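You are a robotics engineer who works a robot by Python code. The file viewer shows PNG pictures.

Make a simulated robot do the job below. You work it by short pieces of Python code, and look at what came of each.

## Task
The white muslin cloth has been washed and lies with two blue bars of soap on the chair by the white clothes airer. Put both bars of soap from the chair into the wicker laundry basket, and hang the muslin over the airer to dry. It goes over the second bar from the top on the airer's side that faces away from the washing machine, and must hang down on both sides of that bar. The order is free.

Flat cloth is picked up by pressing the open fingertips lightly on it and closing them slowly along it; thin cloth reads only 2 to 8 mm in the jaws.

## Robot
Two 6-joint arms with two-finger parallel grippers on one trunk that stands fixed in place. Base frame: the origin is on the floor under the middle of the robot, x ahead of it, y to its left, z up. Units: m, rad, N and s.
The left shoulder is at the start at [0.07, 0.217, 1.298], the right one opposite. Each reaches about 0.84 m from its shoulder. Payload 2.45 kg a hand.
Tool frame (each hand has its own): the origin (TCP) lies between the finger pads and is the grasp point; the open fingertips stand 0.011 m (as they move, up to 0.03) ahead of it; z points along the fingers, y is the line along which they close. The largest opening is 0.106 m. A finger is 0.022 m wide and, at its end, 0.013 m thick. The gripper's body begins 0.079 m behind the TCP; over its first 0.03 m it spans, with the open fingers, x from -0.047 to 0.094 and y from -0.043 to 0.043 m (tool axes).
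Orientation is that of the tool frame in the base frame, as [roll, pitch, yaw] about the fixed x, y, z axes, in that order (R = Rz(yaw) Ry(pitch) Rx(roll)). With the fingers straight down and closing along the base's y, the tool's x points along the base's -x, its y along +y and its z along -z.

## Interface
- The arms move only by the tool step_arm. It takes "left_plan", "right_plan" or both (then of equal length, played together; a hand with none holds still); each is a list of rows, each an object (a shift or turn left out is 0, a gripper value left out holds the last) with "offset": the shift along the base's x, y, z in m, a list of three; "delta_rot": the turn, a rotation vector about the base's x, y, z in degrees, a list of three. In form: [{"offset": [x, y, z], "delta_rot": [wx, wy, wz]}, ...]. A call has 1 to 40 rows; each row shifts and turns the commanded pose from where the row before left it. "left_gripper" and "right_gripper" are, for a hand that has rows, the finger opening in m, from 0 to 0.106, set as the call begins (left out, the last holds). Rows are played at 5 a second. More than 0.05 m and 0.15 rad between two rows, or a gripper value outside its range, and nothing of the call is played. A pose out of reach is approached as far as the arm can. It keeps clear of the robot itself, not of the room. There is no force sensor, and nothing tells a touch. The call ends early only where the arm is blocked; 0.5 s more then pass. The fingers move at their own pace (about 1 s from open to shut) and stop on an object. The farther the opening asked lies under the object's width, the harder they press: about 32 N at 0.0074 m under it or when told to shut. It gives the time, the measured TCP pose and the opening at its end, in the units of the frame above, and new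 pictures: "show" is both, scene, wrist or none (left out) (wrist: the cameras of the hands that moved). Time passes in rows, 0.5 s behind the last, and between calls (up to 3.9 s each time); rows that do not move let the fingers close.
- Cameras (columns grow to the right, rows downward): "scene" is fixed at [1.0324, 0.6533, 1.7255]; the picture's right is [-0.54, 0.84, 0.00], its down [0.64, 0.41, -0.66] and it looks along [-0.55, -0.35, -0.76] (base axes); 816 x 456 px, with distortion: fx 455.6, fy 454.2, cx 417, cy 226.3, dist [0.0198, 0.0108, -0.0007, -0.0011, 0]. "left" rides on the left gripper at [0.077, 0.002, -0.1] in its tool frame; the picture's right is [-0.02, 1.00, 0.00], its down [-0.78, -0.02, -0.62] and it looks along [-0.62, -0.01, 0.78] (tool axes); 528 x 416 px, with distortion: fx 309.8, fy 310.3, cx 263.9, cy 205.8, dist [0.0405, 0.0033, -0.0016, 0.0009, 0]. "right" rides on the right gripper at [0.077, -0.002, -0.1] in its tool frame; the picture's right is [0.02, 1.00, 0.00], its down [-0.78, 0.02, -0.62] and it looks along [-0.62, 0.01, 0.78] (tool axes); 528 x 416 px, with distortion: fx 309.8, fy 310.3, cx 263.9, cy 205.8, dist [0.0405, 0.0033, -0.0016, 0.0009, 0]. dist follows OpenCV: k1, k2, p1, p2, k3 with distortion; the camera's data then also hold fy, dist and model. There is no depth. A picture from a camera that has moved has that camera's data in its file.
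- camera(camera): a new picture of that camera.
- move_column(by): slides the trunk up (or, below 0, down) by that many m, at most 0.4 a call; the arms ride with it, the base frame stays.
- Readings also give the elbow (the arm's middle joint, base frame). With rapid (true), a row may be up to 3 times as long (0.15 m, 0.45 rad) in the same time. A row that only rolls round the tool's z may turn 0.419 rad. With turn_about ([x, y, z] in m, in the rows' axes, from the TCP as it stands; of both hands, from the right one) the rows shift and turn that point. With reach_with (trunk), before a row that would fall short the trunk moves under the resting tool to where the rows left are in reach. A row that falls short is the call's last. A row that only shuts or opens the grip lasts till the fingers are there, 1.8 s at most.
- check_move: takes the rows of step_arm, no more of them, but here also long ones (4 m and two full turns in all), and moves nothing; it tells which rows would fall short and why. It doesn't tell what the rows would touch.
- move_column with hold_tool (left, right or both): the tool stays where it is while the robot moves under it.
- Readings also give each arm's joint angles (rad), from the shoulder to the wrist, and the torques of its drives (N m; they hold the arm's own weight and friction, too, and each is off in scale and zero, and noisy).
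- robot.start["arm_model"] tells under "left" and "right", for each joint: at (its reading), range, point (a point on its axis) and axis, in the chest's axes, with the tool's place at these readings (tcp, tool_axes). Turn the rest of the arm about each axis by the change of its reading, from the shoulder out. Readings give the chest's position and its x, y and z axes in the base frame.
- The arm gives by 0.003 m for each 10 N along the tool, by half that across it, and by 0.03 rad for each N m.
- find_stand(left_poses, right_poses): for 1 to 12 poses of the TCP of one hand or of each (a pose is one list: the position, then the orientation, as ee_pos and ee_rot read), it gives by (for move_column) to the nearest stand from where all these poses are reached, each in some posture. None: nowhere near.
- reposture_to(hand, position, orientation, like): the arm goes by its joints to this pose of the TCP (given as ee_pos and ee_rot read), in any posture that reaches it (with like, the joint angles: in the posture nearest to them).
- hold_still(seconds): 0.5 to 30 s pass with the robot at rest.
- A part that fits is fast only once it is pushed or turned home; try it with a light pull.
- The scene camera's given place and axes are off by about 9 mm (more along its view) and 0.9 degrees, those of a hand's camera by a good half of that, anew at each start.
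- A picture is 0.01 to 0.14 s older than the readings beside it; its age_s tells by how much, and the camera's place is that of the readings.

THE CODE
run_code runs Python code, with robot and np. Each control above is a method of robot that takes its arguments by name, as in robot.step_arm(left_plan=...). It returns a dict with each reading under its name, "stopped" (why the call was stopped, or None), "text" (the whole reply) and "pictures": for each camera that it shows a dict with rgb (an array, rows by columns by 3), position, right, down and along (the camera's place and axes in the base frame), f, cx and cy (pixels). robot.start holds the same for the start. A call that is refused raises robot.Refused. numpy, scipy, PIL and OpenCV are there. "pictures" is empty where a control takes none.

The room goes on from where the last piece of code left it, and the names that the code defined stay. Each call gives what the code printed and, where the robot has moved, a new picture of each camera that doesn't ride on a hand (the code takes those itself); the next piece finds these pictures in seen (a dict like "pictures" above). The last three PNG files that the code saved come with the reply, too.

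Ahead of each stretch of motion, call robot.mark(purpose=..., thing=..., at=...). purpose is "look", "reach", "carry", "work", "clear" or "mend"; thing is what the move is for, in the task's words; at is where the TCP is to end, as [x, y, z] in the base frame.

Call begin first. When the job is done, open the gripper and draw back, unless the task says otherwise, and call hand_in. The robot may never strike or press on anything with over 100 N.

Request:
begin()

```text
The code runs in /workdir/runs/start0.
time_s: 0.0
left_ee_pos: [0.3297, 0.5087, 1.3779]
left_ee_rot: [-3.14, 0.002, 3.141]
left_width: 0.106
left_joint angles: [0.391, 2.128, 0.0, 1.534, 2.114, -1.979, -0.035]
left_joint torques: [5.64, 12.41, -0.18, -2.79, 0.05, -0.06, 0.03]
left_elbow: [0.0371, 0.4692, 1.4555]
right_ee_pos: [0.6073, 0.0228, 1.2988]
right_ee_rot: [-3.139, -0.002, -3.141]
right_width: 0.106
right_joint angles: [1.868, -0.391, 0.0, 0.169, 0.124, -2.011, 0.428]
right_joint torques: [18.93, 4.5, 0.51, 8.15, 0.01, -0.05, -0.14]
right_elbow: [0.3235, -0.1034, 1.4077]
trunk travel left (down, up): [-0.77, 0.17]
chest position: [0.0026, 0.0019, 1.2967]
chest axes: [[1.0, 0.0002, -0.0027], [-0.0002, 1.0, -0.002], [0.0027, 0.002, 1.0]]
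at 0 s; pictures: scene
```

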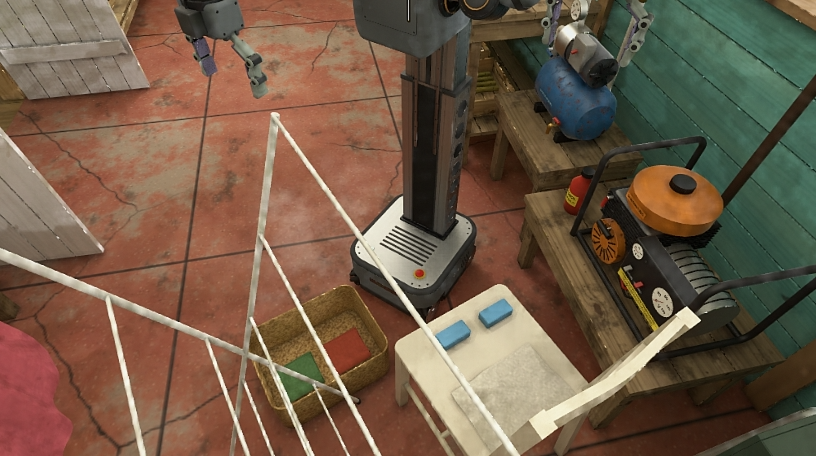

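```python
import numpy as np, cv2
from PIL import Image
print(robot.start.keys())
for k,v in robot.start.items():
    if k not in('pictures',): print(k, v)
P0={}
for c in ['scene','left','right']:
    r=robot.camera(camera=c)
    p=r['pictures'][c]; P0[c]=p
    print(c,{k:v for k,v in p.items() if k!='rgb'})
    im=Image.fromarray(p['rgb']); im=im.resize((im.width*2,im.height*2),Image.LANCZOS); im.save(f'{c}0.png')
```

```text
dict_keys(['stopped', 'text', 'time_s', 'left_ee_pos', 'left_ee_rot', 'left_width', 'left_joint angles', 'left_joint torques', 'left_elbow', 'right_ee_pos', 'right_ee_rot', 'right_width', 'right_joint angles', 'right_joint torques', 'right_elbow', 'trunk travel left (down, up)', 'chest position', 'chest axes', 'pictures', 'arm_model'])
stopped None
text time_s: 0.0
left_ee_pos: [0.3297, 0.5087, 1.3779]
left_ee_rot: [-3.14, 0.002, 3.141]
left_width: 0.106
left_joint angles: [0.391, 2.128, 0.0, 1.534, 2.114, -1.979, -0.035]
left_joint torques: [5.64, 12.41, -0.18, -2.79, 0.05, -0.06, 0.03]
left_elbow: [0.0371, 0.4692, 1.4555]
right_ee_pos: [0.6073, 0.0228, 1.2988]
right_ee_rot: [-3.139, -0.002, -3.141]
right_width: 0.106
right_joint angles: [1.868, -0.391, 0.0, 0.169, 0.124, -2.011, 0.428]
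right_joint torques: [18.93, 4.5, 0.51, 8.15, 0.01, -0.05, -0.14]
right_elbow: [0.3235, -0.1034, 1.4077]
trunk travel left (down, up): [-0.77, 0.17]
chest position: [0.0026, 0.0019, 1.2967]
chest axes: [[1.0, 0.0002, -0.0027], [-0.0002, 1.0, -0.002], [0.0027, 0.002, 1.0]]
time_s 0.0
left_ee_pos [0.3297, 0.5087, 1.3779]
left_ee_rot [-3.14, 0.002, 3.141]
left_width 0.106
left_joint angles [0.391, 2.128, 0.0, 1.534, 2.114, -1.979, -0.035]
left_joint torques [5.64, 12.41, -0.18, -2.79, 0.05, -0.06, 0.03]
left_elbow [0.0371, 0.4692, 1.4555]
right_ee_pos [0.6073, 0.0228, 1.2988]
right_ee_rot [-3.139, -0.002, -3.141]
right_width 0.106
right_joint angles [1.868, -0.391, 0.0, 0.169, 0.124, -2.011, 0.428]
right_joint torques [18.93, 4.5, 0.51, 8.15, 0.01, -0.05, -0.14]
right_elbow [0.3235, -0.1034, 1.4077]
trunk travel left (down, up) [-0.77, 0.17]
chest position [0.0026, 0.0019, 1.2967]
chest axes [[1.0, 0.0002, -0.0027], [-0.0002, 1.0, -0.002], [0.0027, 0.002, 1.0]]
arm_model {'left': {'at': [0.39113, 2.12825, 0.0, 1.53362, 2.1129, -1.97903, -0.03526], 'range': [[-1.15192, 2.96706], [-0.40143, 2.56563], [0.0, 0.0], [0.03491, 2.51327], [-2.86234, 2.86234], [-2.00713, 0.95993], [-3.00197, 3.00197]], 'point': [[0.0664, 0.145, 0.0009], [0.0664, 0.214, 0.0011], [0.0483, 0.2897, 0.0448], [0.0333, 0.4663, 0.1583], [0.1207, 0.4945, 0.2138], [0.3214, 0.5012, 0.3019], [0.3217, 0.5014, 0.2469]], 'axis': [[0.0, -1.0, -0.002], [0.9234, -0.0008, 0.3838], [0.0, 0.0, 0.0], [0.3257, 0.5307, -0.7825], [-0.9153, -0.0307, -0.4017], [0.0351, -0.9994, -0.0038], [-0.005, -0.0039, 1.0]], 'slides': [False, False, False, False, False, False, False], 'tcp': [0.3225, 0.502, 0.0849], 'tool_axes': [[-1.0, 0.0001, -0.005], [0.0001, 1.0, 0.0039], [0.005, 0.0039, -1.0]]}, 'right': {'at': [1.8675, -0.39078, 0.0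, 0.1693, 0.12374, -2.01114, 0.4283], 'range': [[-1.15192, 2.96706], [-0.40143, 2.56563], [0.0, 0.0], [0.03491, 2.51327], [-2.86234, 2.86234], [-2.00713, 0.95993], [-3.00197, 3.00197]], 'point': [[0.0664, -0.1503, 0.0003], [0.0664, -0.2193, 0.0002], [0.1453, -0.1854, 0.0246], [0.3206, -0.1062, 0.1099], [0.4183, -0.0656, 0.1278], [0.5984, 0.0166, 0.2222], [0.5986, 0.0167, 0.1672]], 'axis': [[0.0, -1.0, -0.002], [0.295, 0.0019, -0.9555], [0.0, 0.0, 0.0], [0.364, -0.9248, 0.1105], [0.8211, 0.3747, 0.4306], [0.4155, -0.9096, -0.0009], [0.004, 0.0029, -1.0]], 'slides': [False, False, False, False, False, False, False], 'tcp': [0.5992, 0.0172, 0.0052], 'tool_axes': [[-1.0, -0.0002, -0.004], [-0.0002, 1.0, 0.0029], [0.004, 0.0029, -1.0]]}}
scene {'position': array([1.0324, 0.6533, 1.7255]), 'right': array([-0.537 ,  0.8436,  0.    ]), 'down': array([ 0.6373,  0.4057, -0.6551]), 'along': array([-0.5526, -0.3518, -0.7555]), 'f': 455.6, 'cx': 417.0, 'cy': 226.3, 'fy': 454.2, 'dist': array([ 0.0198,  0.0108, -0.0007, -0.0011,  0.    ]), 'model': 'radial', 'age_s': 0.021}
left {'position': array([0.2525, 0.51  , 1.4783]), 'right': array([2.210e-02, 9.998e-01, 4.000e-04]), 'down': array([ 0.7833, -0.0175,  0.6214]), 'along': array([ 0.6213, -0.0134, -0.7835]), 'f': 309.8, 'cx': 263.9, 'cy': 205.8, 'fy': 310.3, 'dist': array([ 0.0405,  0.0033, -0.0016,  0.0009,  0.    ]), 'model': 'radial', 'age_s': 0.047}
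right {'position': array([0.5295, 0.0213, 1.3996]), 'right': array([-0.022 ,  0.9998, -0.0028]), 'down': array([0.7841, 0.019 , 0.6203]), 'along': array([ 0.6202,  0.0115, -0.7844]), 'f': 309.8, 'cx': 263.9, 'cy': 205.8, 'fy': 310.3, 'dist': array([ 0.0405,  0.0033, -0.0016,  0.0009,  0.    ]), 'model': 'radial', 'age_s': 0.02}
at 0 s; pictures: scene0.png, left0.png, right0.png
```

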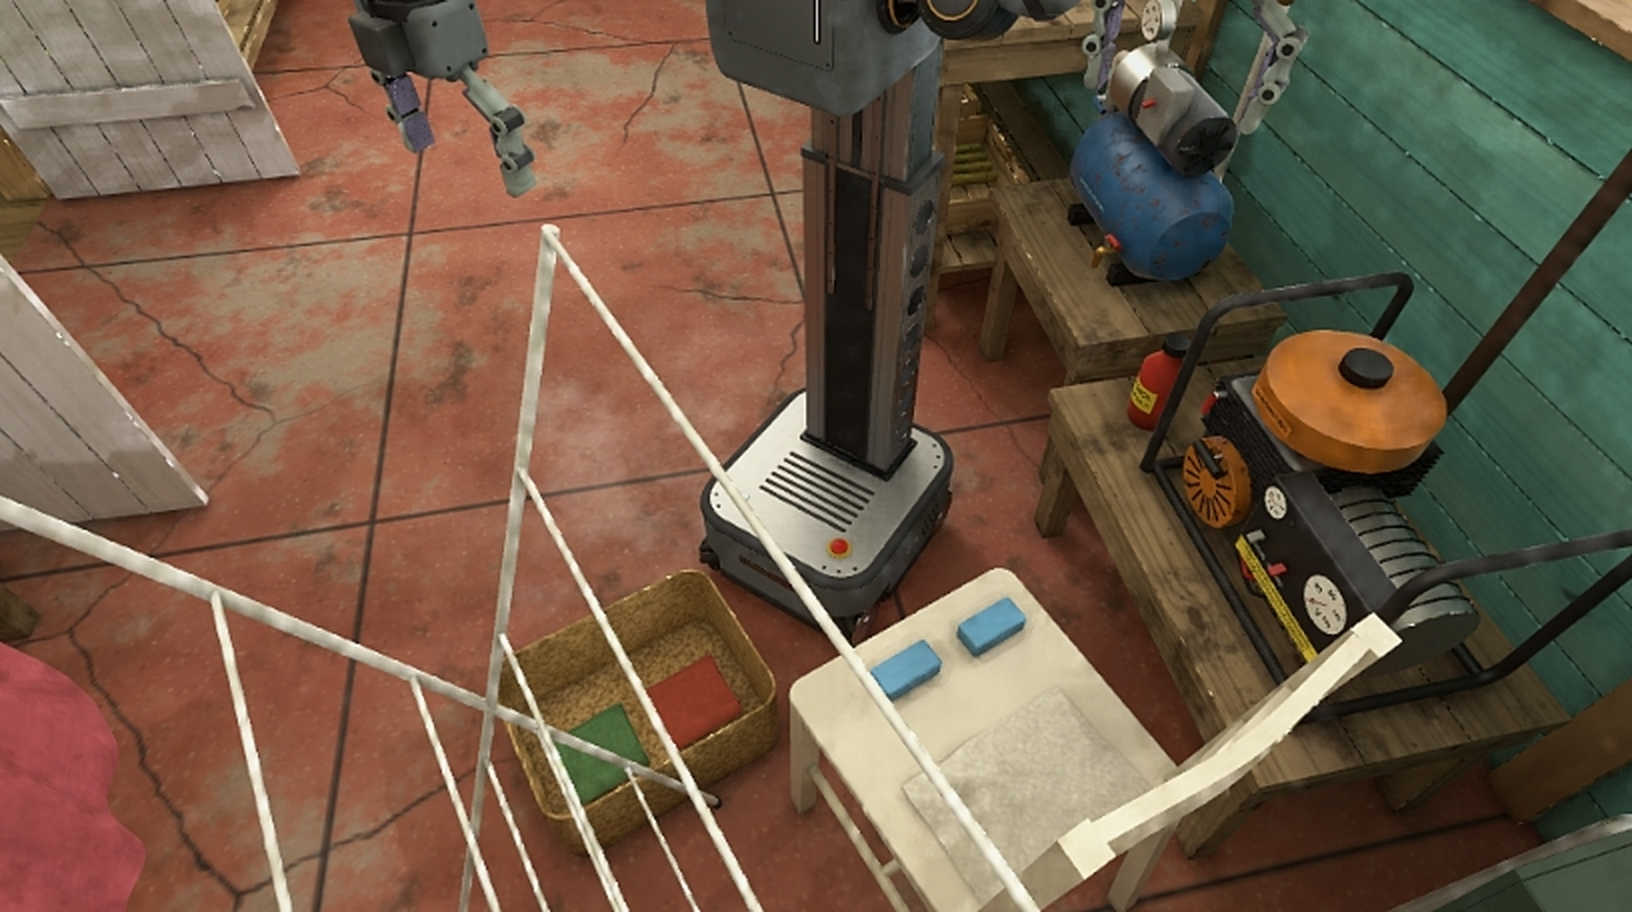

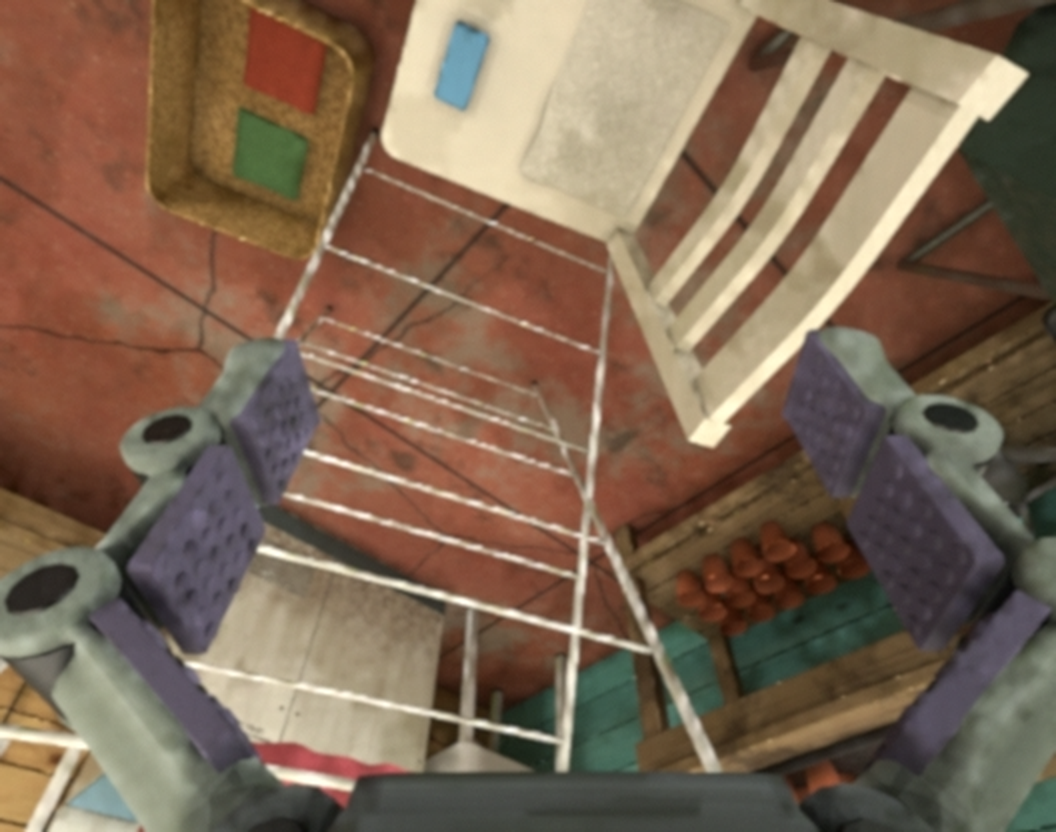

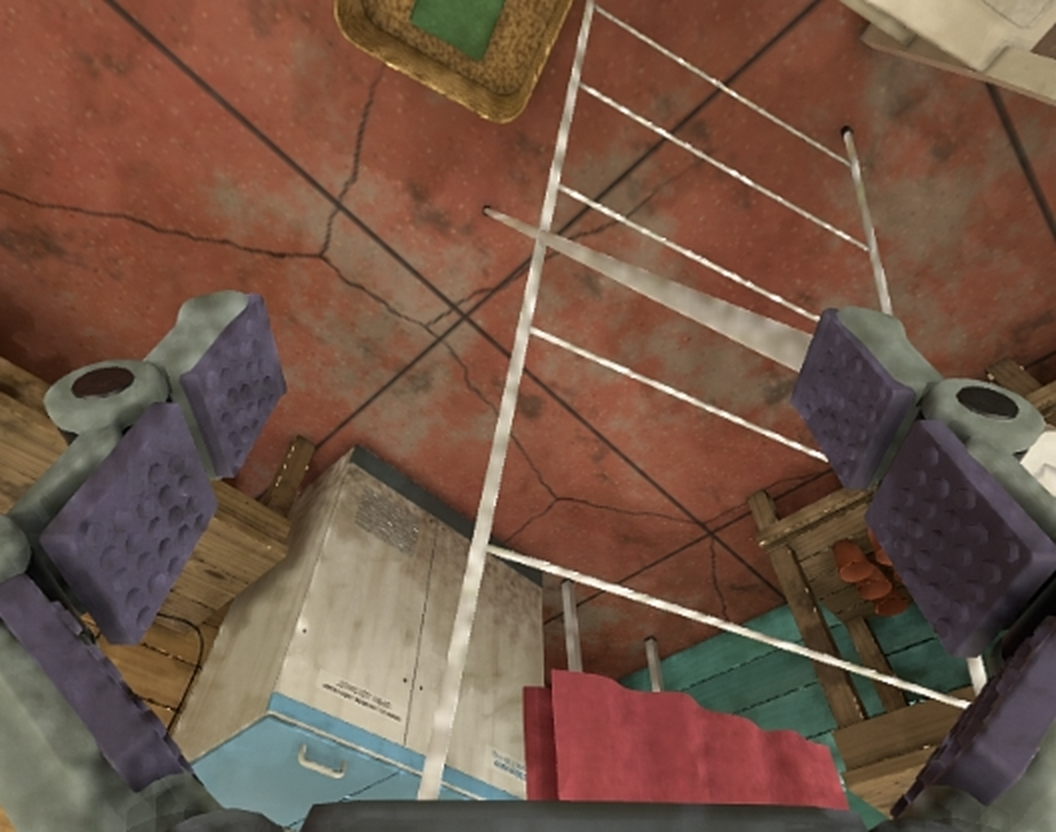

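```python
def ray(p,u,v):
    K=np.array([[p['f'],0,p['cx']],[0,p.get('fy',p['f']),p['cy']],[0,0,1.]])
    n=cv2.undistortPoints(np.array([[[u,v]]],float),K,np.array(p['dist'],float))[0,0]
    d=n[0]*np.array(p['right'])+n[1]*np.array(p['down'])+np.array(p['along'])
    return np.array(p['position'],float),d/np.linalg.norm(d)
def proj(p,X):
    X=np.atleast_2d(np.array(X,float))
    R=np.array([p['right'],p['down'],p['along']]); Xc=(X-np.array(p['position']))@R.T
    K=np.array([[p['f'],0,p['cx']],[0,p.get('fy',p['f']),p['cy']],[0,0,1.]])
    uv,_=cv2.projectPoints(Xc,np.zeros(3),np.zeros(3),K,np.array(p['dist'],float))
    return uv[:,0]
def onz(p,u,v,z):
    o,d=ray(p,u,v); return o+d*(z-o[2])/d[2]
def tri(*obs):
    A=np.zeros((3,3));b=np.zeros(3);rs=[]
    for p,u,v in obs:
        o,d=ray(p,u,v);M=np.eye(3)-np.outer(d,d);A+=M;b+=M@o;rs.append((o,M))
    X=np.linalg.solve(A,b)
    return X,[round(float(np.linalg.norm(M@(X-o))),4) for o,M in rs]
np.set_printoptions(precision=4,suppress=True)
S,L,Rr=P0['scene'],P0['left'],P0['right']
def crop(p,box,s,name,grid=True):
    im=Image.fromarray(p['rgb'] if isinstance(p,dict) else p).crop(box); im=im.resize((im.width*s,im.height*s),Image.BICUBIC)
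    a=np.array(im)
    if grid:
        for x in range((box[0]//20+1)*20,box[2],20):
            X=int((x-box[0]+.5)*s); cv2.line(a,(X,0),(X,8),(255,255,0),1); cv2.putText(a,str(x),(X-12,20),0,.4,(255,255,0),1)
        for y in range((box[1]//20+1)*20,box[3],20):
            Y=int((y-box[1]+.5)*s); cv2.line(a,(0,Y),(8,Y),(255,255,0),1); cv2.putText(a,str(y),(10,Y+4),0,.4,(255,255,0),1)
    Image.fromarray(a).save(name)
crop(S,(380,270,720,456),4,'a.png'); crop(L,(170,0,400,230),5,'b.png'); crop(S,(180,220,420,456),4,'c.png')
print('foot near/right', onz(S,358,401,0), onz(L,187,66,0), tri((S,358,401),(L,187,66)))
print('foot far/right', onz(L,165,155,0), onz(Rr,243,105,0))
print('foot far/left', onz(L,267,192,0))
print('foot near/left', onz(Rr,423,65,0))
print('seat corner', tri((S,396,343),(L,191,77)))
print('soap1', tri((S,453,333),(L,231,32)))
print('cloth corner',tri((S,452,393),(L,260,88)))
print('chair top',tri((S,543,424),(L,353,215)),tri((S,687,318),(L,502,38)))
print('green', tri((S,302,376),(L,136,77)))
print('cross', tri((S,245.5,353),(Rr,272,119)))
```

```text
foot near/right [0.6228 0.1306 0.    ] [0.6253 0.1598 0.    ] (array([0.6248, 0.1487, 0.0126]), [0.0138, 0.0138])
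foot far/right [ 1.066  -0.0384  0.    ] [ 1.0533 -0.0666  0.    ]
foot far/left [ 1.3218  0.5052 -0.    ]
foot near/left [0.8742 0.6881 0.    ]
seat corner (array([0.5386, 0.2719, 0.4737]), [0.0065, 0.0065])
soap1 (array([0.4204, 0.4033, 0.4785]), [0.0104, 0.0104])
cloth corner (array([0.5768, 0.4847, 0.4695]), [0.0061, 0.0061])
chair top (array([0.7108, 0.6988, 0.94  ]), [0.0029, 0.0029]) (array([0.3673, 0.8618, 0.9358]), [0.0077, 0.0077])
green (array([ 0.6662, -0.0872,  0.0194]), [0.0148, 0.0148])
cross (array([0.8344, 0.0415, 0.6836]), [0.0059, 0.0059])
at 0 s; pictures: a.png, b.png, c.png
```

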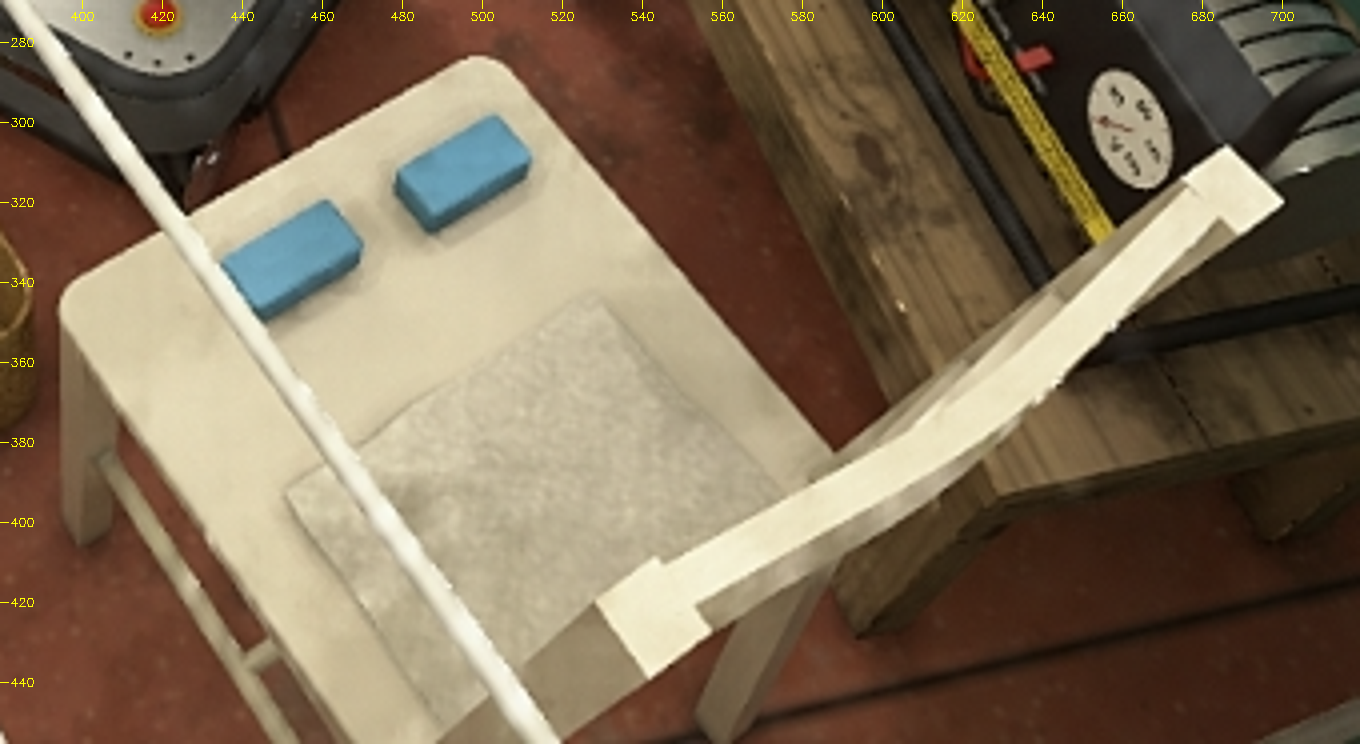

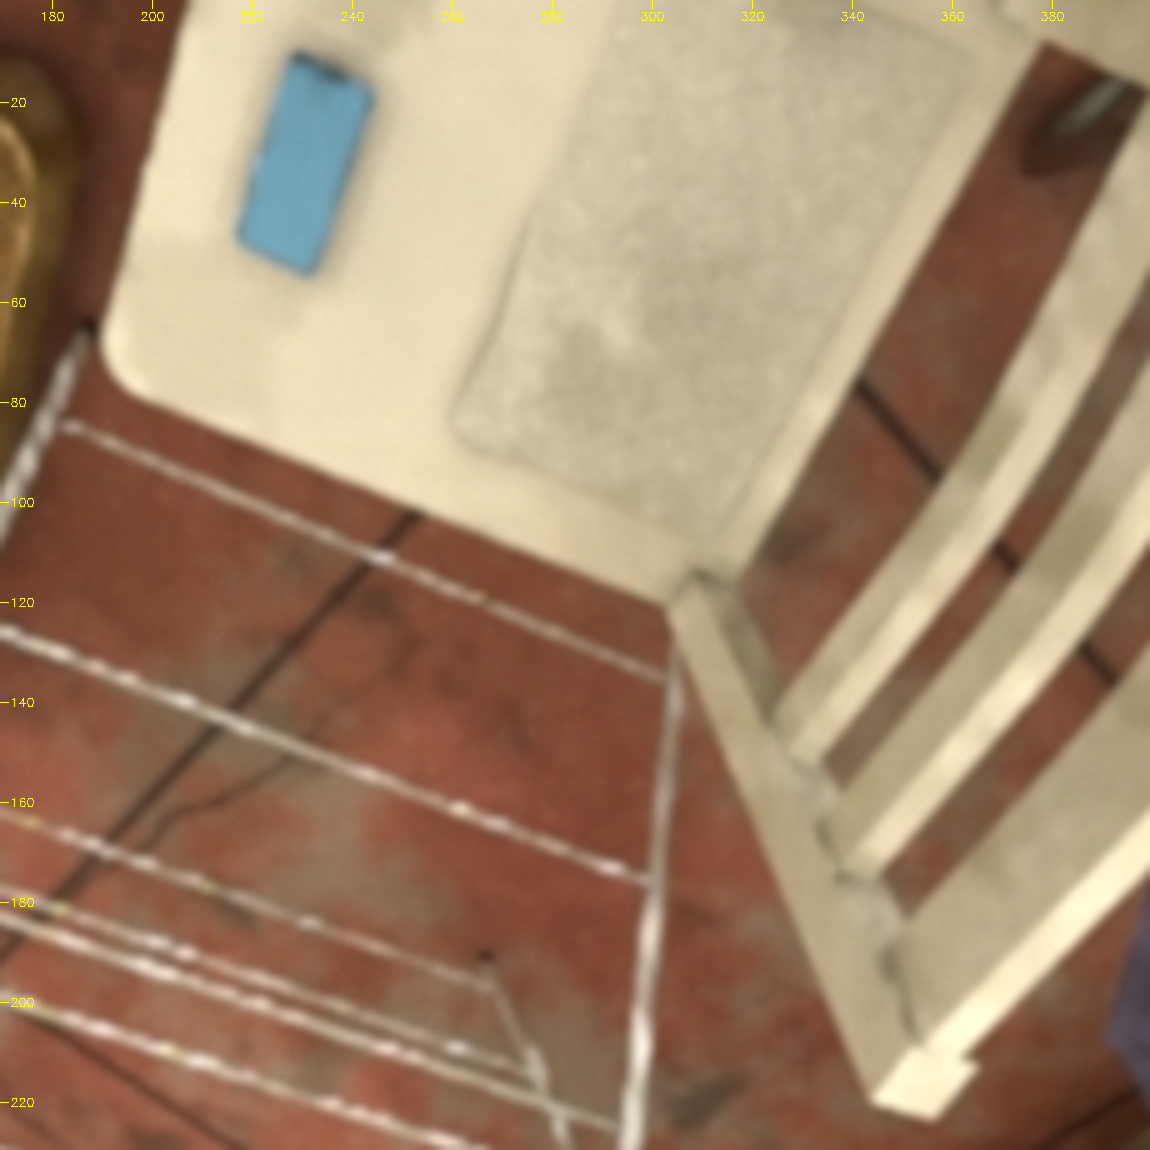

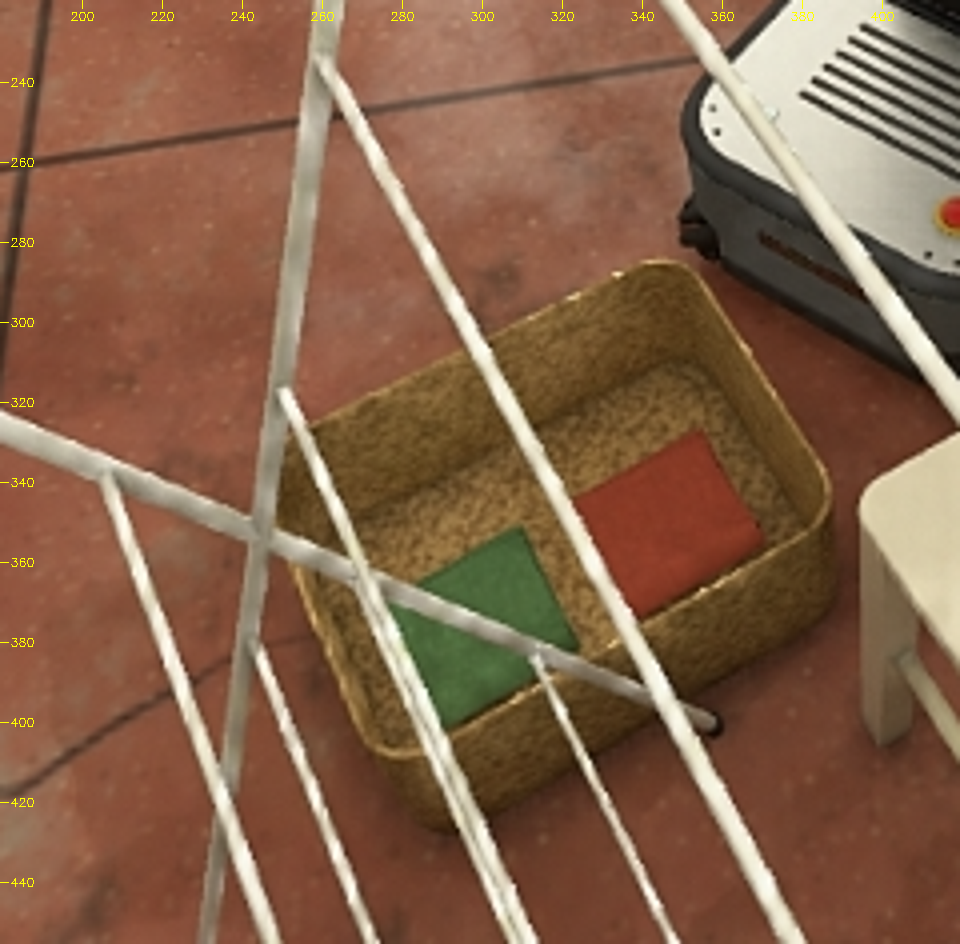

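```python
crop(L,(120,100,400,400),4,'a.png'); crop(Rr,(220,0,528,416),3,'b.png'); crop(S,(160,0,400,260),4,'c.png')
for n,(u,v) in dict(c1=(452,393),c2=(528,343),c3=(578,394),c4=(488,452)).items(): print(n,onz(S,u,v,.46))
for n,(u,v) in dict(c1=(260,88),c4=(309,114),c3=(365,12),c2=(292,0)).items(): print(n,onz(L,u,v,.46))
print('doors',onz(S,103,250,0),onz(S,0,262,0),onz(S,150,86,0),onz(S,28,99,0))
print('machine',onz(Rr,178,224,0),onz(Rr,270,288,0),onz(L,135,253,0),onz(L,222,303,0))
```

```text
c1 [0.5742 0.4773 0.46  ]
c2 [0.3202 0.5952 0.46  ]
c3 [0.3881 0.7732 0.46  ]
c4 [0.6563 0.6297 0.46  ]
c1 [0.5786 0.4906 0.46  ]
c4 [0.668  0.6538 0.46  ]
c3 [0.3843 0.7868 0.46  ]
c2 [0.3508 0.5842 0.46  ]
doors [ 0.6948 -1.3232  0.    ] [ 0.9807 -1.644  -0.    ] [-0.322  -2.3383  0.    ] [ 0.1963 -2.835   0.    ]
machine [ 1.7886 -0.4731  0.    ] [2.3955 0.1028 0.    ] [ 1.8191 -0.4106  0.    ] [2.4167 0.1245 0.    ]
at 0 s; pictures: a.png, b.png, c.png
```

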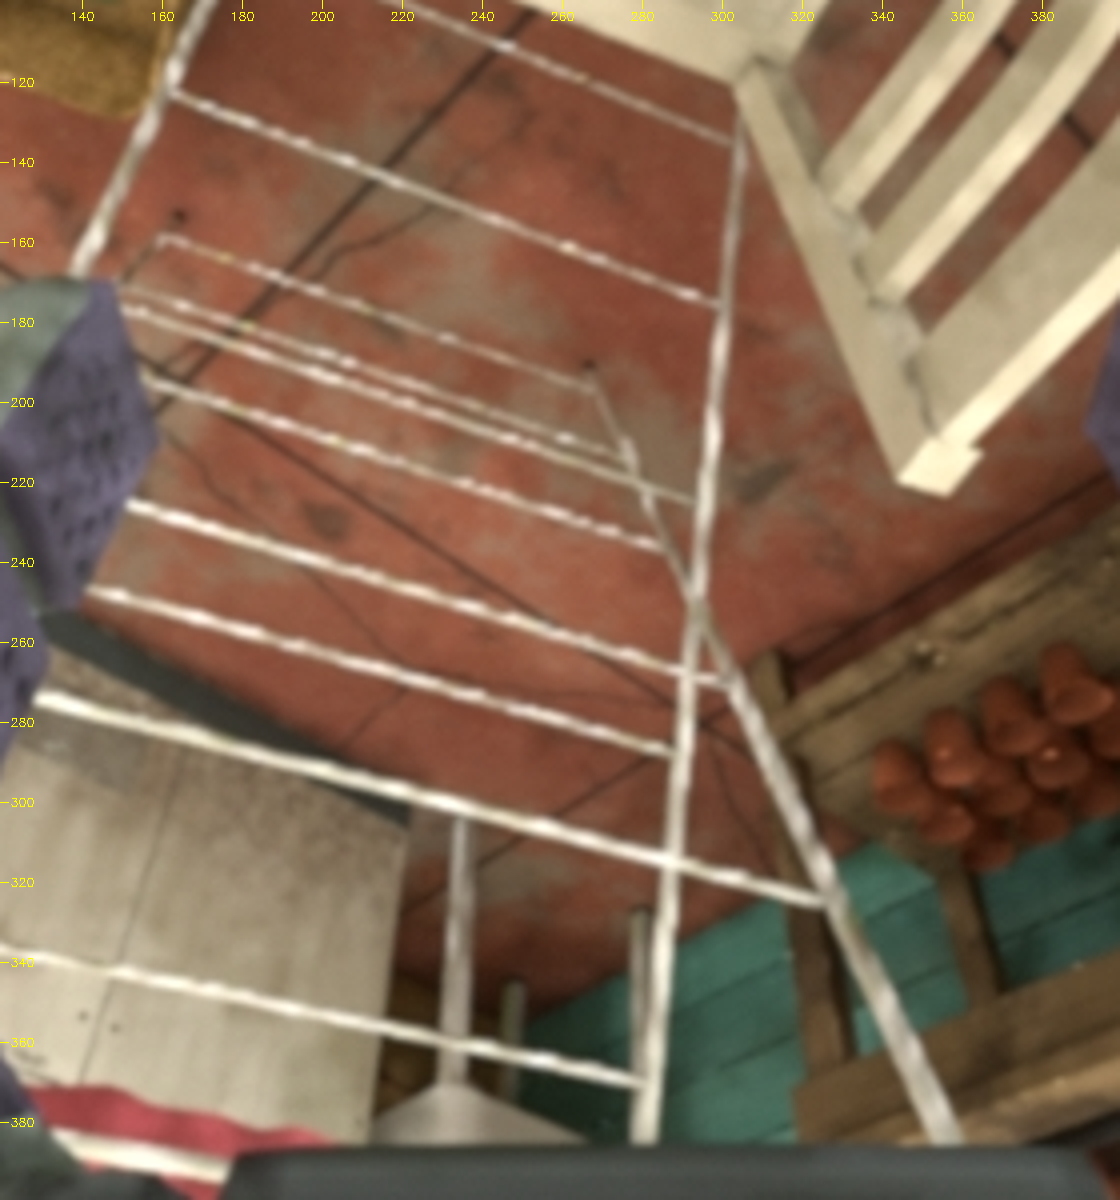

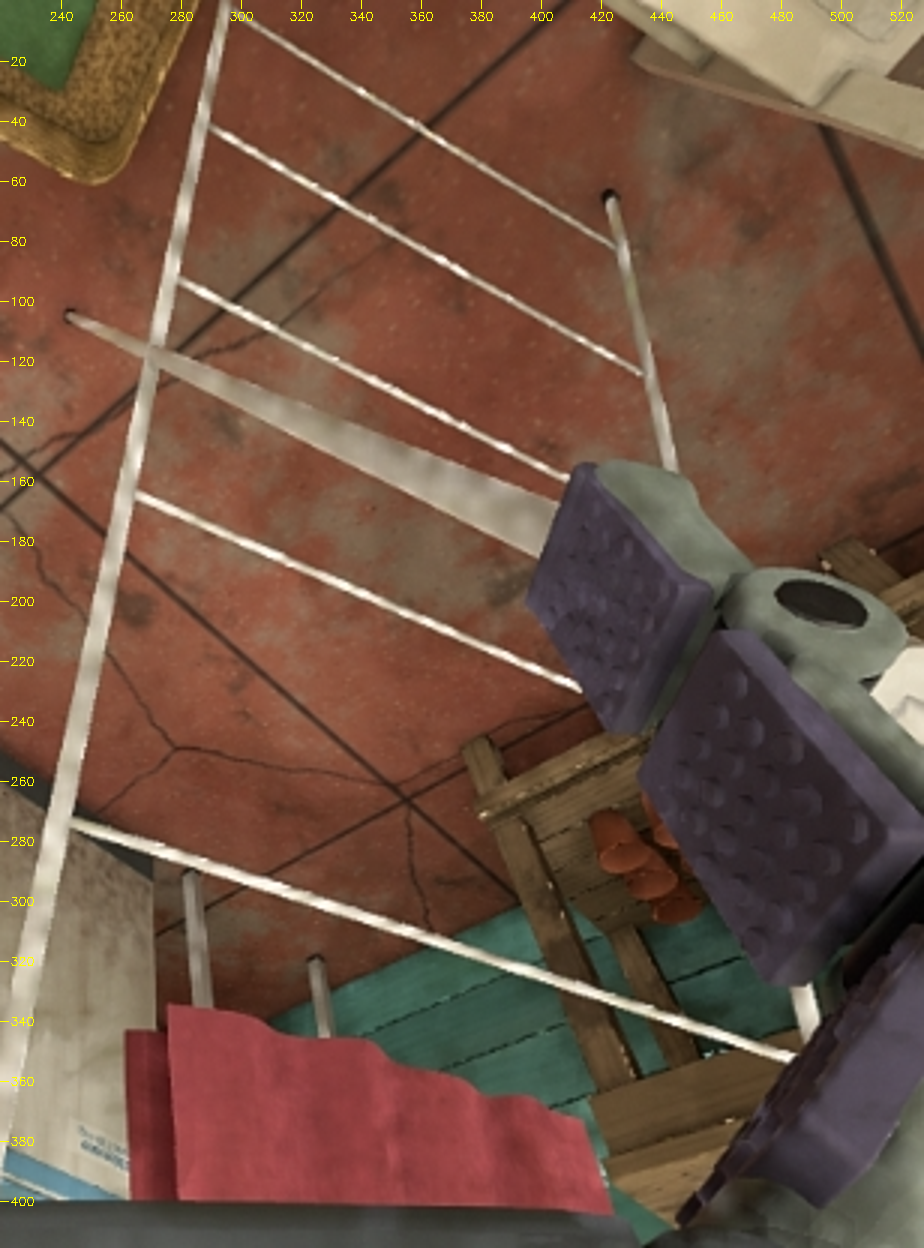

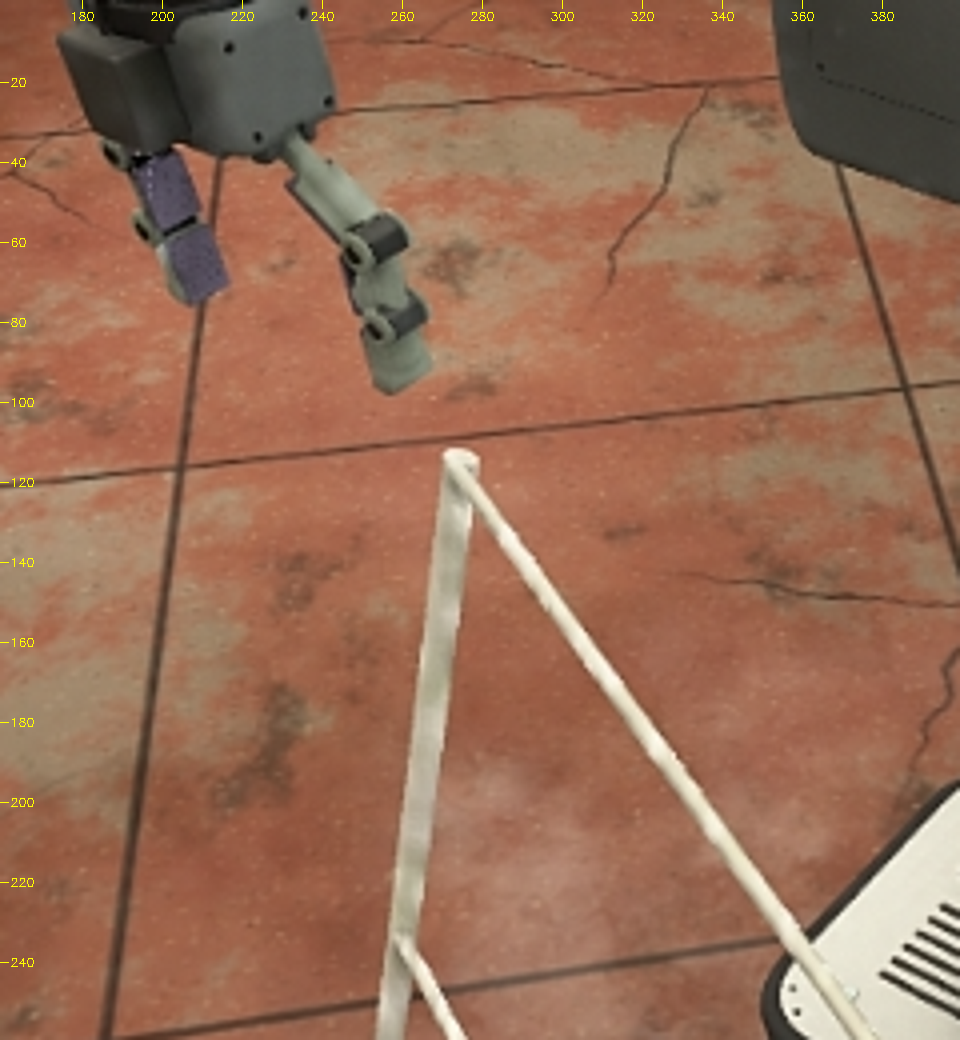

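```python
from scipy.optimize import least_squares
from scipy.spatial.transform import Rotation as Rot
def adj(p,x):
    q=dict(p); R=np.array([p['right'],p['down'],p['along']]).T
    R2=R@Rot.from_rotvec(x[3:6]).as_matrix()
    q['position']=np.array(p['position'])+R@x[:3]; q['right'],q['down'],q['along']=R2.T
    return q
def airer(m):
    cx,cy,yaw,f,W,h=m[:6]; zs=m[6:12]; dW=m[12]
    a=np.array([np.cos(yaw),np.sin(yaw),0]); b=np.array([-np.sin(yaw),np.cos(yaw),0]); c=np.array([cx,cy,0])
    def pt(fr,side,z):
        s=-1 if fr=='A' else 1
        return c+a*s*f*(1-z/h)+b*side*(W/2+s*dW)+np.array([0,0,z])
    return pt,zs,a,b,c
obs=[('S','A',-1,'f',358,401),('L','A',-1,'f',187,65.5),('L','B',-1,'f',164.5,153.5),('R','B',-1,'f',242,105),('L','B',1,'f',267,191),('R','A',1,'f',423,65),
('S','A',-1,'x',245,353),('R','A',-1,'x',270,118),('L','A',1,'x',293,250),
('R','A',-1,0,294,2),('R','A',-1,1,287.5,40),('R','A',-1,2,277,92),('R','A',-1,3,262,163),('R','A',-1,4,239,272),('R','A',1,0,427,83),('R','A',1,1,436,126),
('S','A',-1,1,313,382),('S','A',-1,3,205,336),('S','A',-1,4,107,296),
('S','B',-1,5,274.5,115),('S','B',-1,4,260,234.5),('S','B',-1,3,250,316),('S','B',-1,2,242,379),
('L','A',-1,0,180,83),('L','A',1,0,304.5,136.5),('L','A',-1,1,161.5,122.5),('L','A',1,1,300.5,176),('L','A',1,2,295.5,225.5),('L','A',1,3,290,288),('L','A',1,4,281.5,371),
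('L','B',-1,0,160,159),('L','B',1,0,268,197),('L','B',1,1,276,215),('L','B',1,2,286.5,237),('L','B',1,3,301.5,270),('L','B',1,4,327.5,325.5)]
free=[[('S',452,393),('L',260,88)],[('S',543,424),('L',355,216)],[('S',687,317),('L',502,38)],[('S',458,320),('L',229,11)],[('S',466,331),('L',244.5,18)],
[('S',310,351),('L',120,54)],[('S',324,382),('L',155,70)],[('S',291,401),('L',149,101),('R',242,30)],[('S',354,327),('L',125,4)],[('S',370,355),('L',162.5,22.5)]]
camsP={'S':S,'L':L,'R':Rr}
X0=[tri(*[(camsP[c],u,v) for c,u,v in o])[0] for o in free]
def res(x,verbose=False):
    cams={k:adj(camsP[k],x[13+6*i:19+6*i]) for i,k in enumerate('SLR')}
    pt,zs,a,b,c=airer(x[:13]); r=[]
    for cn,fr,sd,i,u,v in obs:
        z=0.008 if i=='f' else x[5] if i=='x' else zs[i]
        e=proj(cams[cn],pt(fr,sd,z))[0]-[u,v]; r+=list(e/1.)
        if verbose: print(cn,fr,sd,i,e)
    for j,o in enumerate(free):
        for cn,u,v in o:
            e=proj(cams[cn],x[31+3*j:34+3*j])[0]-[u,v]; r+=list(e/1.5)
            if verbose: print(j,cn,e,x[31+3*j:34+3*j])
    r+=list(x[13:16]/[.006,.006,.009])+list(x[16:19]/np.radians(.55))
    for i in (19,25): r+=list(x[i:i+3]/.0035)+list(x[i+3:i+6]/np.radians(.4))
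    r.append(x[12]/.01)
    return np.array(r)
x0=np.r_[[.97,.32,-.43,.24,.6,.68,.15,.35,.55,.8,1.0,1.25,0],np.zeros(18),np.ravel(X0)]
sol=least_squares(res,x0,loss='soft_l1'); xs=sol.x; print(xs[:13]); print(xs[13:31].reshape(3,6)); res(xs,True);
```

```text
[ 0.9594  0.3186 -0.4443  0.2428  0.5973  0.6822  0.1237  0.3522  0.5828
  0.8178  1.0529  1.2918 -0.0018]
[[-0.0004 -0.0002  0.0022 -0.001   0.0116 -0.0006]
 [-0.0009 -0.0008 -0.0017  0.0028 -0.0082 -0.0005]
 [ 0.0011  0.0012  0.0015  0.0012  0.0048  0.0013]]
S A -1 f [0.0819 0.0111]
L A -1 f [ 0.2686 -0.1036]
L B -1 f [-0.1131  0.5614]
R B -1 f [ 2.1042 -0.3103]
L B 1 f [-1.06    0.3846]
R A 1 f [-0.128   0.1043]
S A -1 x [-0.0228  0.2102]
R A -1 x [0.8015 0.7646]
L A 1 x [0.256  0.0526]
R A -1 0 [ 0.8925 -0.4066]
R A -1 1 [-0.5521  0.2783]
R A -1 2 [-0.562  -0.6135]
R A -1 3 [-0.4043  0.4332]
R A -1 4 [0.1611 0.054 ]
R A 1 0 [-0.3774  0.2126]
R A 1 1 [-0.4753 -0.8593]
S A -1 1 [-0.5097 -0.3379]
S A -1 3 [0.4438 0.6701]
S A -1 4 [-0.2055 -0.1403]
S B -1 5 [-0.2531 -0.0283]
S B -1 4 [ 0.2393 -0.6518]
S B -1 3 [0.1565 0.5929]
S B -1 2 [ 0.4012 -0.3822]
L A -1 0 [-0.6703 -0.5075]
L A 1 0 [0.1327 0.2583]
L A -1 1 [-0.5036 -0.8698]
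L A 1 1 [0.0891 0.5403]
L A 1 2 [ 0.1918 -0.0672]
L A 1 3 [-0.4637  0.0542]
L A 1 4 [ 0.1462 -0.6408]
L B -1 0 [ 0.2387 -0.2581]
L B 1 0 [1.     1.1438]
L B 1 1 [ 0.4388 -0.4334]
L B 1 2 [0.2065 0.214 ]
L B 1 3 [0.4988 0.8995]
L B 1 4 [-0.7834 -0.2635]
0 S [-1.2325 -0.3688] [0.5708 0.4877 0.4677]
0 L [ 1.8719 -0.2191] [0.5708 0.4877 0.4677]
1 S [-0.8538 -0.1133] [0.7086 0.7023 0.941 ]
1 L [ 1.4174 -0.1059] [0.7086 0.7023 0.941 ]
2 S [-0.003   0.0006] [0.3639 0.8653 0.9343]
2 L [0.0022 0.0002] [0.3639 0.8653 0.9343]
3 S [1.1479 0.4055] [0.3651 0.4012 0.4754]
3 L [-1.0764  0.1808] [0.3651 0.4012 0.4754]
4 S [1.7284 0.4669] [0.3825 0.4406 0.4721]
4 L [-1.6603  0.2141] [0.3825 0.4406 0.4721]
5 S [0.1158 0.0899] [ 0.5613 -0.1238  0.0253]
5 L [-0.143   0.0485] [ 0.5613 -0.1238  0.0253]
6 S [0.5261 0.3493] [0.6279 0.0042 0.0206]
6 L [-0.7275  0.2015] [0.6279 0.0042 0.0206]
7 S [-0.7586  0.0656] [ 0.752  -0.0498  0.0382]
7 L [-0.5369 -0.8713] [ 0.752  -0.0498  0.0382]
7 R [1.13  0.146] [ 0.752  -0.0498  0.0382]
8 S [-0.3972 -0.2771] [ 0.3865 -0.041   0.0321]
8 L [ 0.4263 -0.131 ] [ 0.3865 -0.041   0.0321]
9 S [-0.1407 -0.0867] [0.4491 0.0864 0.027 ]
9 L [ 0.1607 -0.045 ] [0.4491 0.0864 0.027 ]
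at 0 s; pictures: none, as the robot has not moved
```

```python
cS,cL,cR=xs[13:19],xs[19:25],xs[25:31]
S2,L2,R2=adj(S,cS),adj(L,cL),adj(Rr,cR)
pt,zs,av,bv,cc=airer(xs[:13])
print(av,bv)
for i in range(6): print('B',i,pt('B',-1,zs[i]),pt('B',1,zs[i]),' A',pt('A',-1,zs[i]),pt('A',1,zs[i]))
crop(S,(425,285,525,360),10,'a.png'); crop(L,(60,0,260,140),6,'b.png')
for z in (.45,.46,.47):
    print(z,[onz(S2,*q,z) for q in [(452,393),(528,343),(578,394),(488,452)]]); print('  L',[onz(L2,*q,z) for q in [(260,88),(292,0),(365,12),(309,114)]])
print('seat edges', [onz(S2,*q,.455) for q in [(405,335),(490,287),(510,289),(587,382),(397,350),(465,455)]])
print('seat edges L', [onz(L2,*q,.455) for q in [(207,0),(191,62),(200,80),(302,121),(319,112),(378,8)]])
for z in(.15,.2,.25):
    print(z,[onz(S2,*q,z) for q in [(345,285),(386,346),(276,408),(249,333)]],[onz(L2,*q,z) for q in [(180,25),(153,118),(74,94)]])
```

```text
[ 0.9029 -0.4298  0.    ] [0.4298 0.9029 0.    ]
B 0 [ 1.0113 -0.0349  0.1237] [1.2665 0.5013 0.1237]  A [0.6509 0.1328 0.1237] [0.9091 0.6753 0.1237]
B 1 [0.9379 0.0001 0.3522] [1.1931 0.5362 0.3522]  A [0.7243 0.0979 0.3522] [0.9825 0.6404 0.3522]
B 2 [0.8638 0.0354 0.5828] [1.119  0.5715 0.5828]  A [0.7984 0.0626 0.5828] [1.0566 0.6051 0.5828]
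B 3 [0.7883 0.0713 0.8178] [1.0435 0.6075 0.8178]  A [0.8739 0.0267 0.8178] [1.1321 0.5692 0.8178]
B 4 [0.7127 0.1073 1.0529] [0.9679 0.6434 1.0529]  A [ 0.9494 -0.0093  1.0529] [1.2076 0.5332 1.0529]
B 5 [0.636  0.1438 1.2918] [0.8912 0.68   1.2918]  A [ 1.0262 -0.0458  1.2918] [1.2844 0.4967 1.2918]
0.45 [array([0.5634, 0.4888, 0.45  ]), array([0.3073, 0.6092, 0.45  ]), array([0.3764, 0.7884, 0.45  ]), array([0.6469, 0.6416, 0.45  ])]
  L [array([0.577 , 0.4812, 0.45  ]), array([0.3474, 0.5768, 0.45  ]), array([0.382 , 0.7809, 0.45  ]), array([0.6674, 0.6454, 0.45  ])]
0.46 [array([0.5671, 0.49  , 0.46  ]), array([0.313 , 0.6095, 0.46  ]), array([0.3816, 0.7873, 0.46  ]), array([0.6499, 0.6417, 0.46  ])]
  L [array([0.5738, 0.4815, 0.46  ]), array([0.3464, 0.5762, 0.46  ]), array([0.3807, 0.7782, 0.46  ]), array([0.6634, 0.6441, 0.46  ])]
0.47 [array([0.5707, 0.4913, 0.47  ]), array([0.3187, 0.6099, 0.47  ]), array([0.3867, 0.7862, 0.47  ]), array([0.6529, 0.6418, 0.47  ])]
  L [array([0.5706, 0.4817, 0.47  ]), array([0.3455, 0.5755, 0.47  ]), array([0.3794, 0.7756, 0.47  ]), array([0.6593, 0.6427, 0.47  ])]
seat edges [array([0.4866, 0.2815, 0.455 ]), array([0.1903, 0.4238, 0.455 ]), array([0.162, 0.483, 0.455]), array([0.332 , 0.7981, 0.455 ]), array([0.5404, 0.2881, 0.455 ]), array([0.6863, 0.595 , 0.455 ])]
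seat edges L [array([0.3411, 0.3445, 0.455 ]), array([0.4941, 0.2727, 0.455 ]), array([0.5467, 0.2918, 0.455 ]), array([0.6895, 0.6223, 0.455 ]), array([0.6595, 0.6779, 0.455 ]), array([0.3737, 0.8133, 0.455 ])]
0.15 [array([ 0.2985, -0.1382,  0.15  ]), array([0.431 , 0.1573, 0.15  ]), array([ 0.8131, -0.0278,  0.15  ]), array([ 0.6618, -0.3091,  0.15  ])] [array([0.4412, 0.1843, 0.15  ]), array([ 0.792 , -0.0073,  0.15  ]), array([ 0.6846, -0.3105,  0.15  ])]
0.2 [array([ 0.3217, -0.1131,  0.2   ]), array([0.45 , 0.173, 0.2  ]), array([ 0.82  , -0.0062,  0.2   ]), array([ 0.6735, -0.2786,  0.2   ])] [array([0.434 , 0.1965, 0.2   ]), array([0.7716, 0.0121, 0.2   ]), array([ 0.6683, -0.2796,  0.2   ])]
0.25 [array([ 0.345, -0.088,  0.25 ]), array([0.4691, 0.1887, 0.25  ]), array([0.827 , 0.0154, 0.25  ]), array([ 0.6852, -0.2481,  0.25  ])] [array([0.4268, 0.2087, 0.25  ]), array([0.7513, 0.0315, 0.25  ]), array([ 0.652 , -0.2488,  0.25  ])]
at 0 s; pictures: a.png, b.png
```

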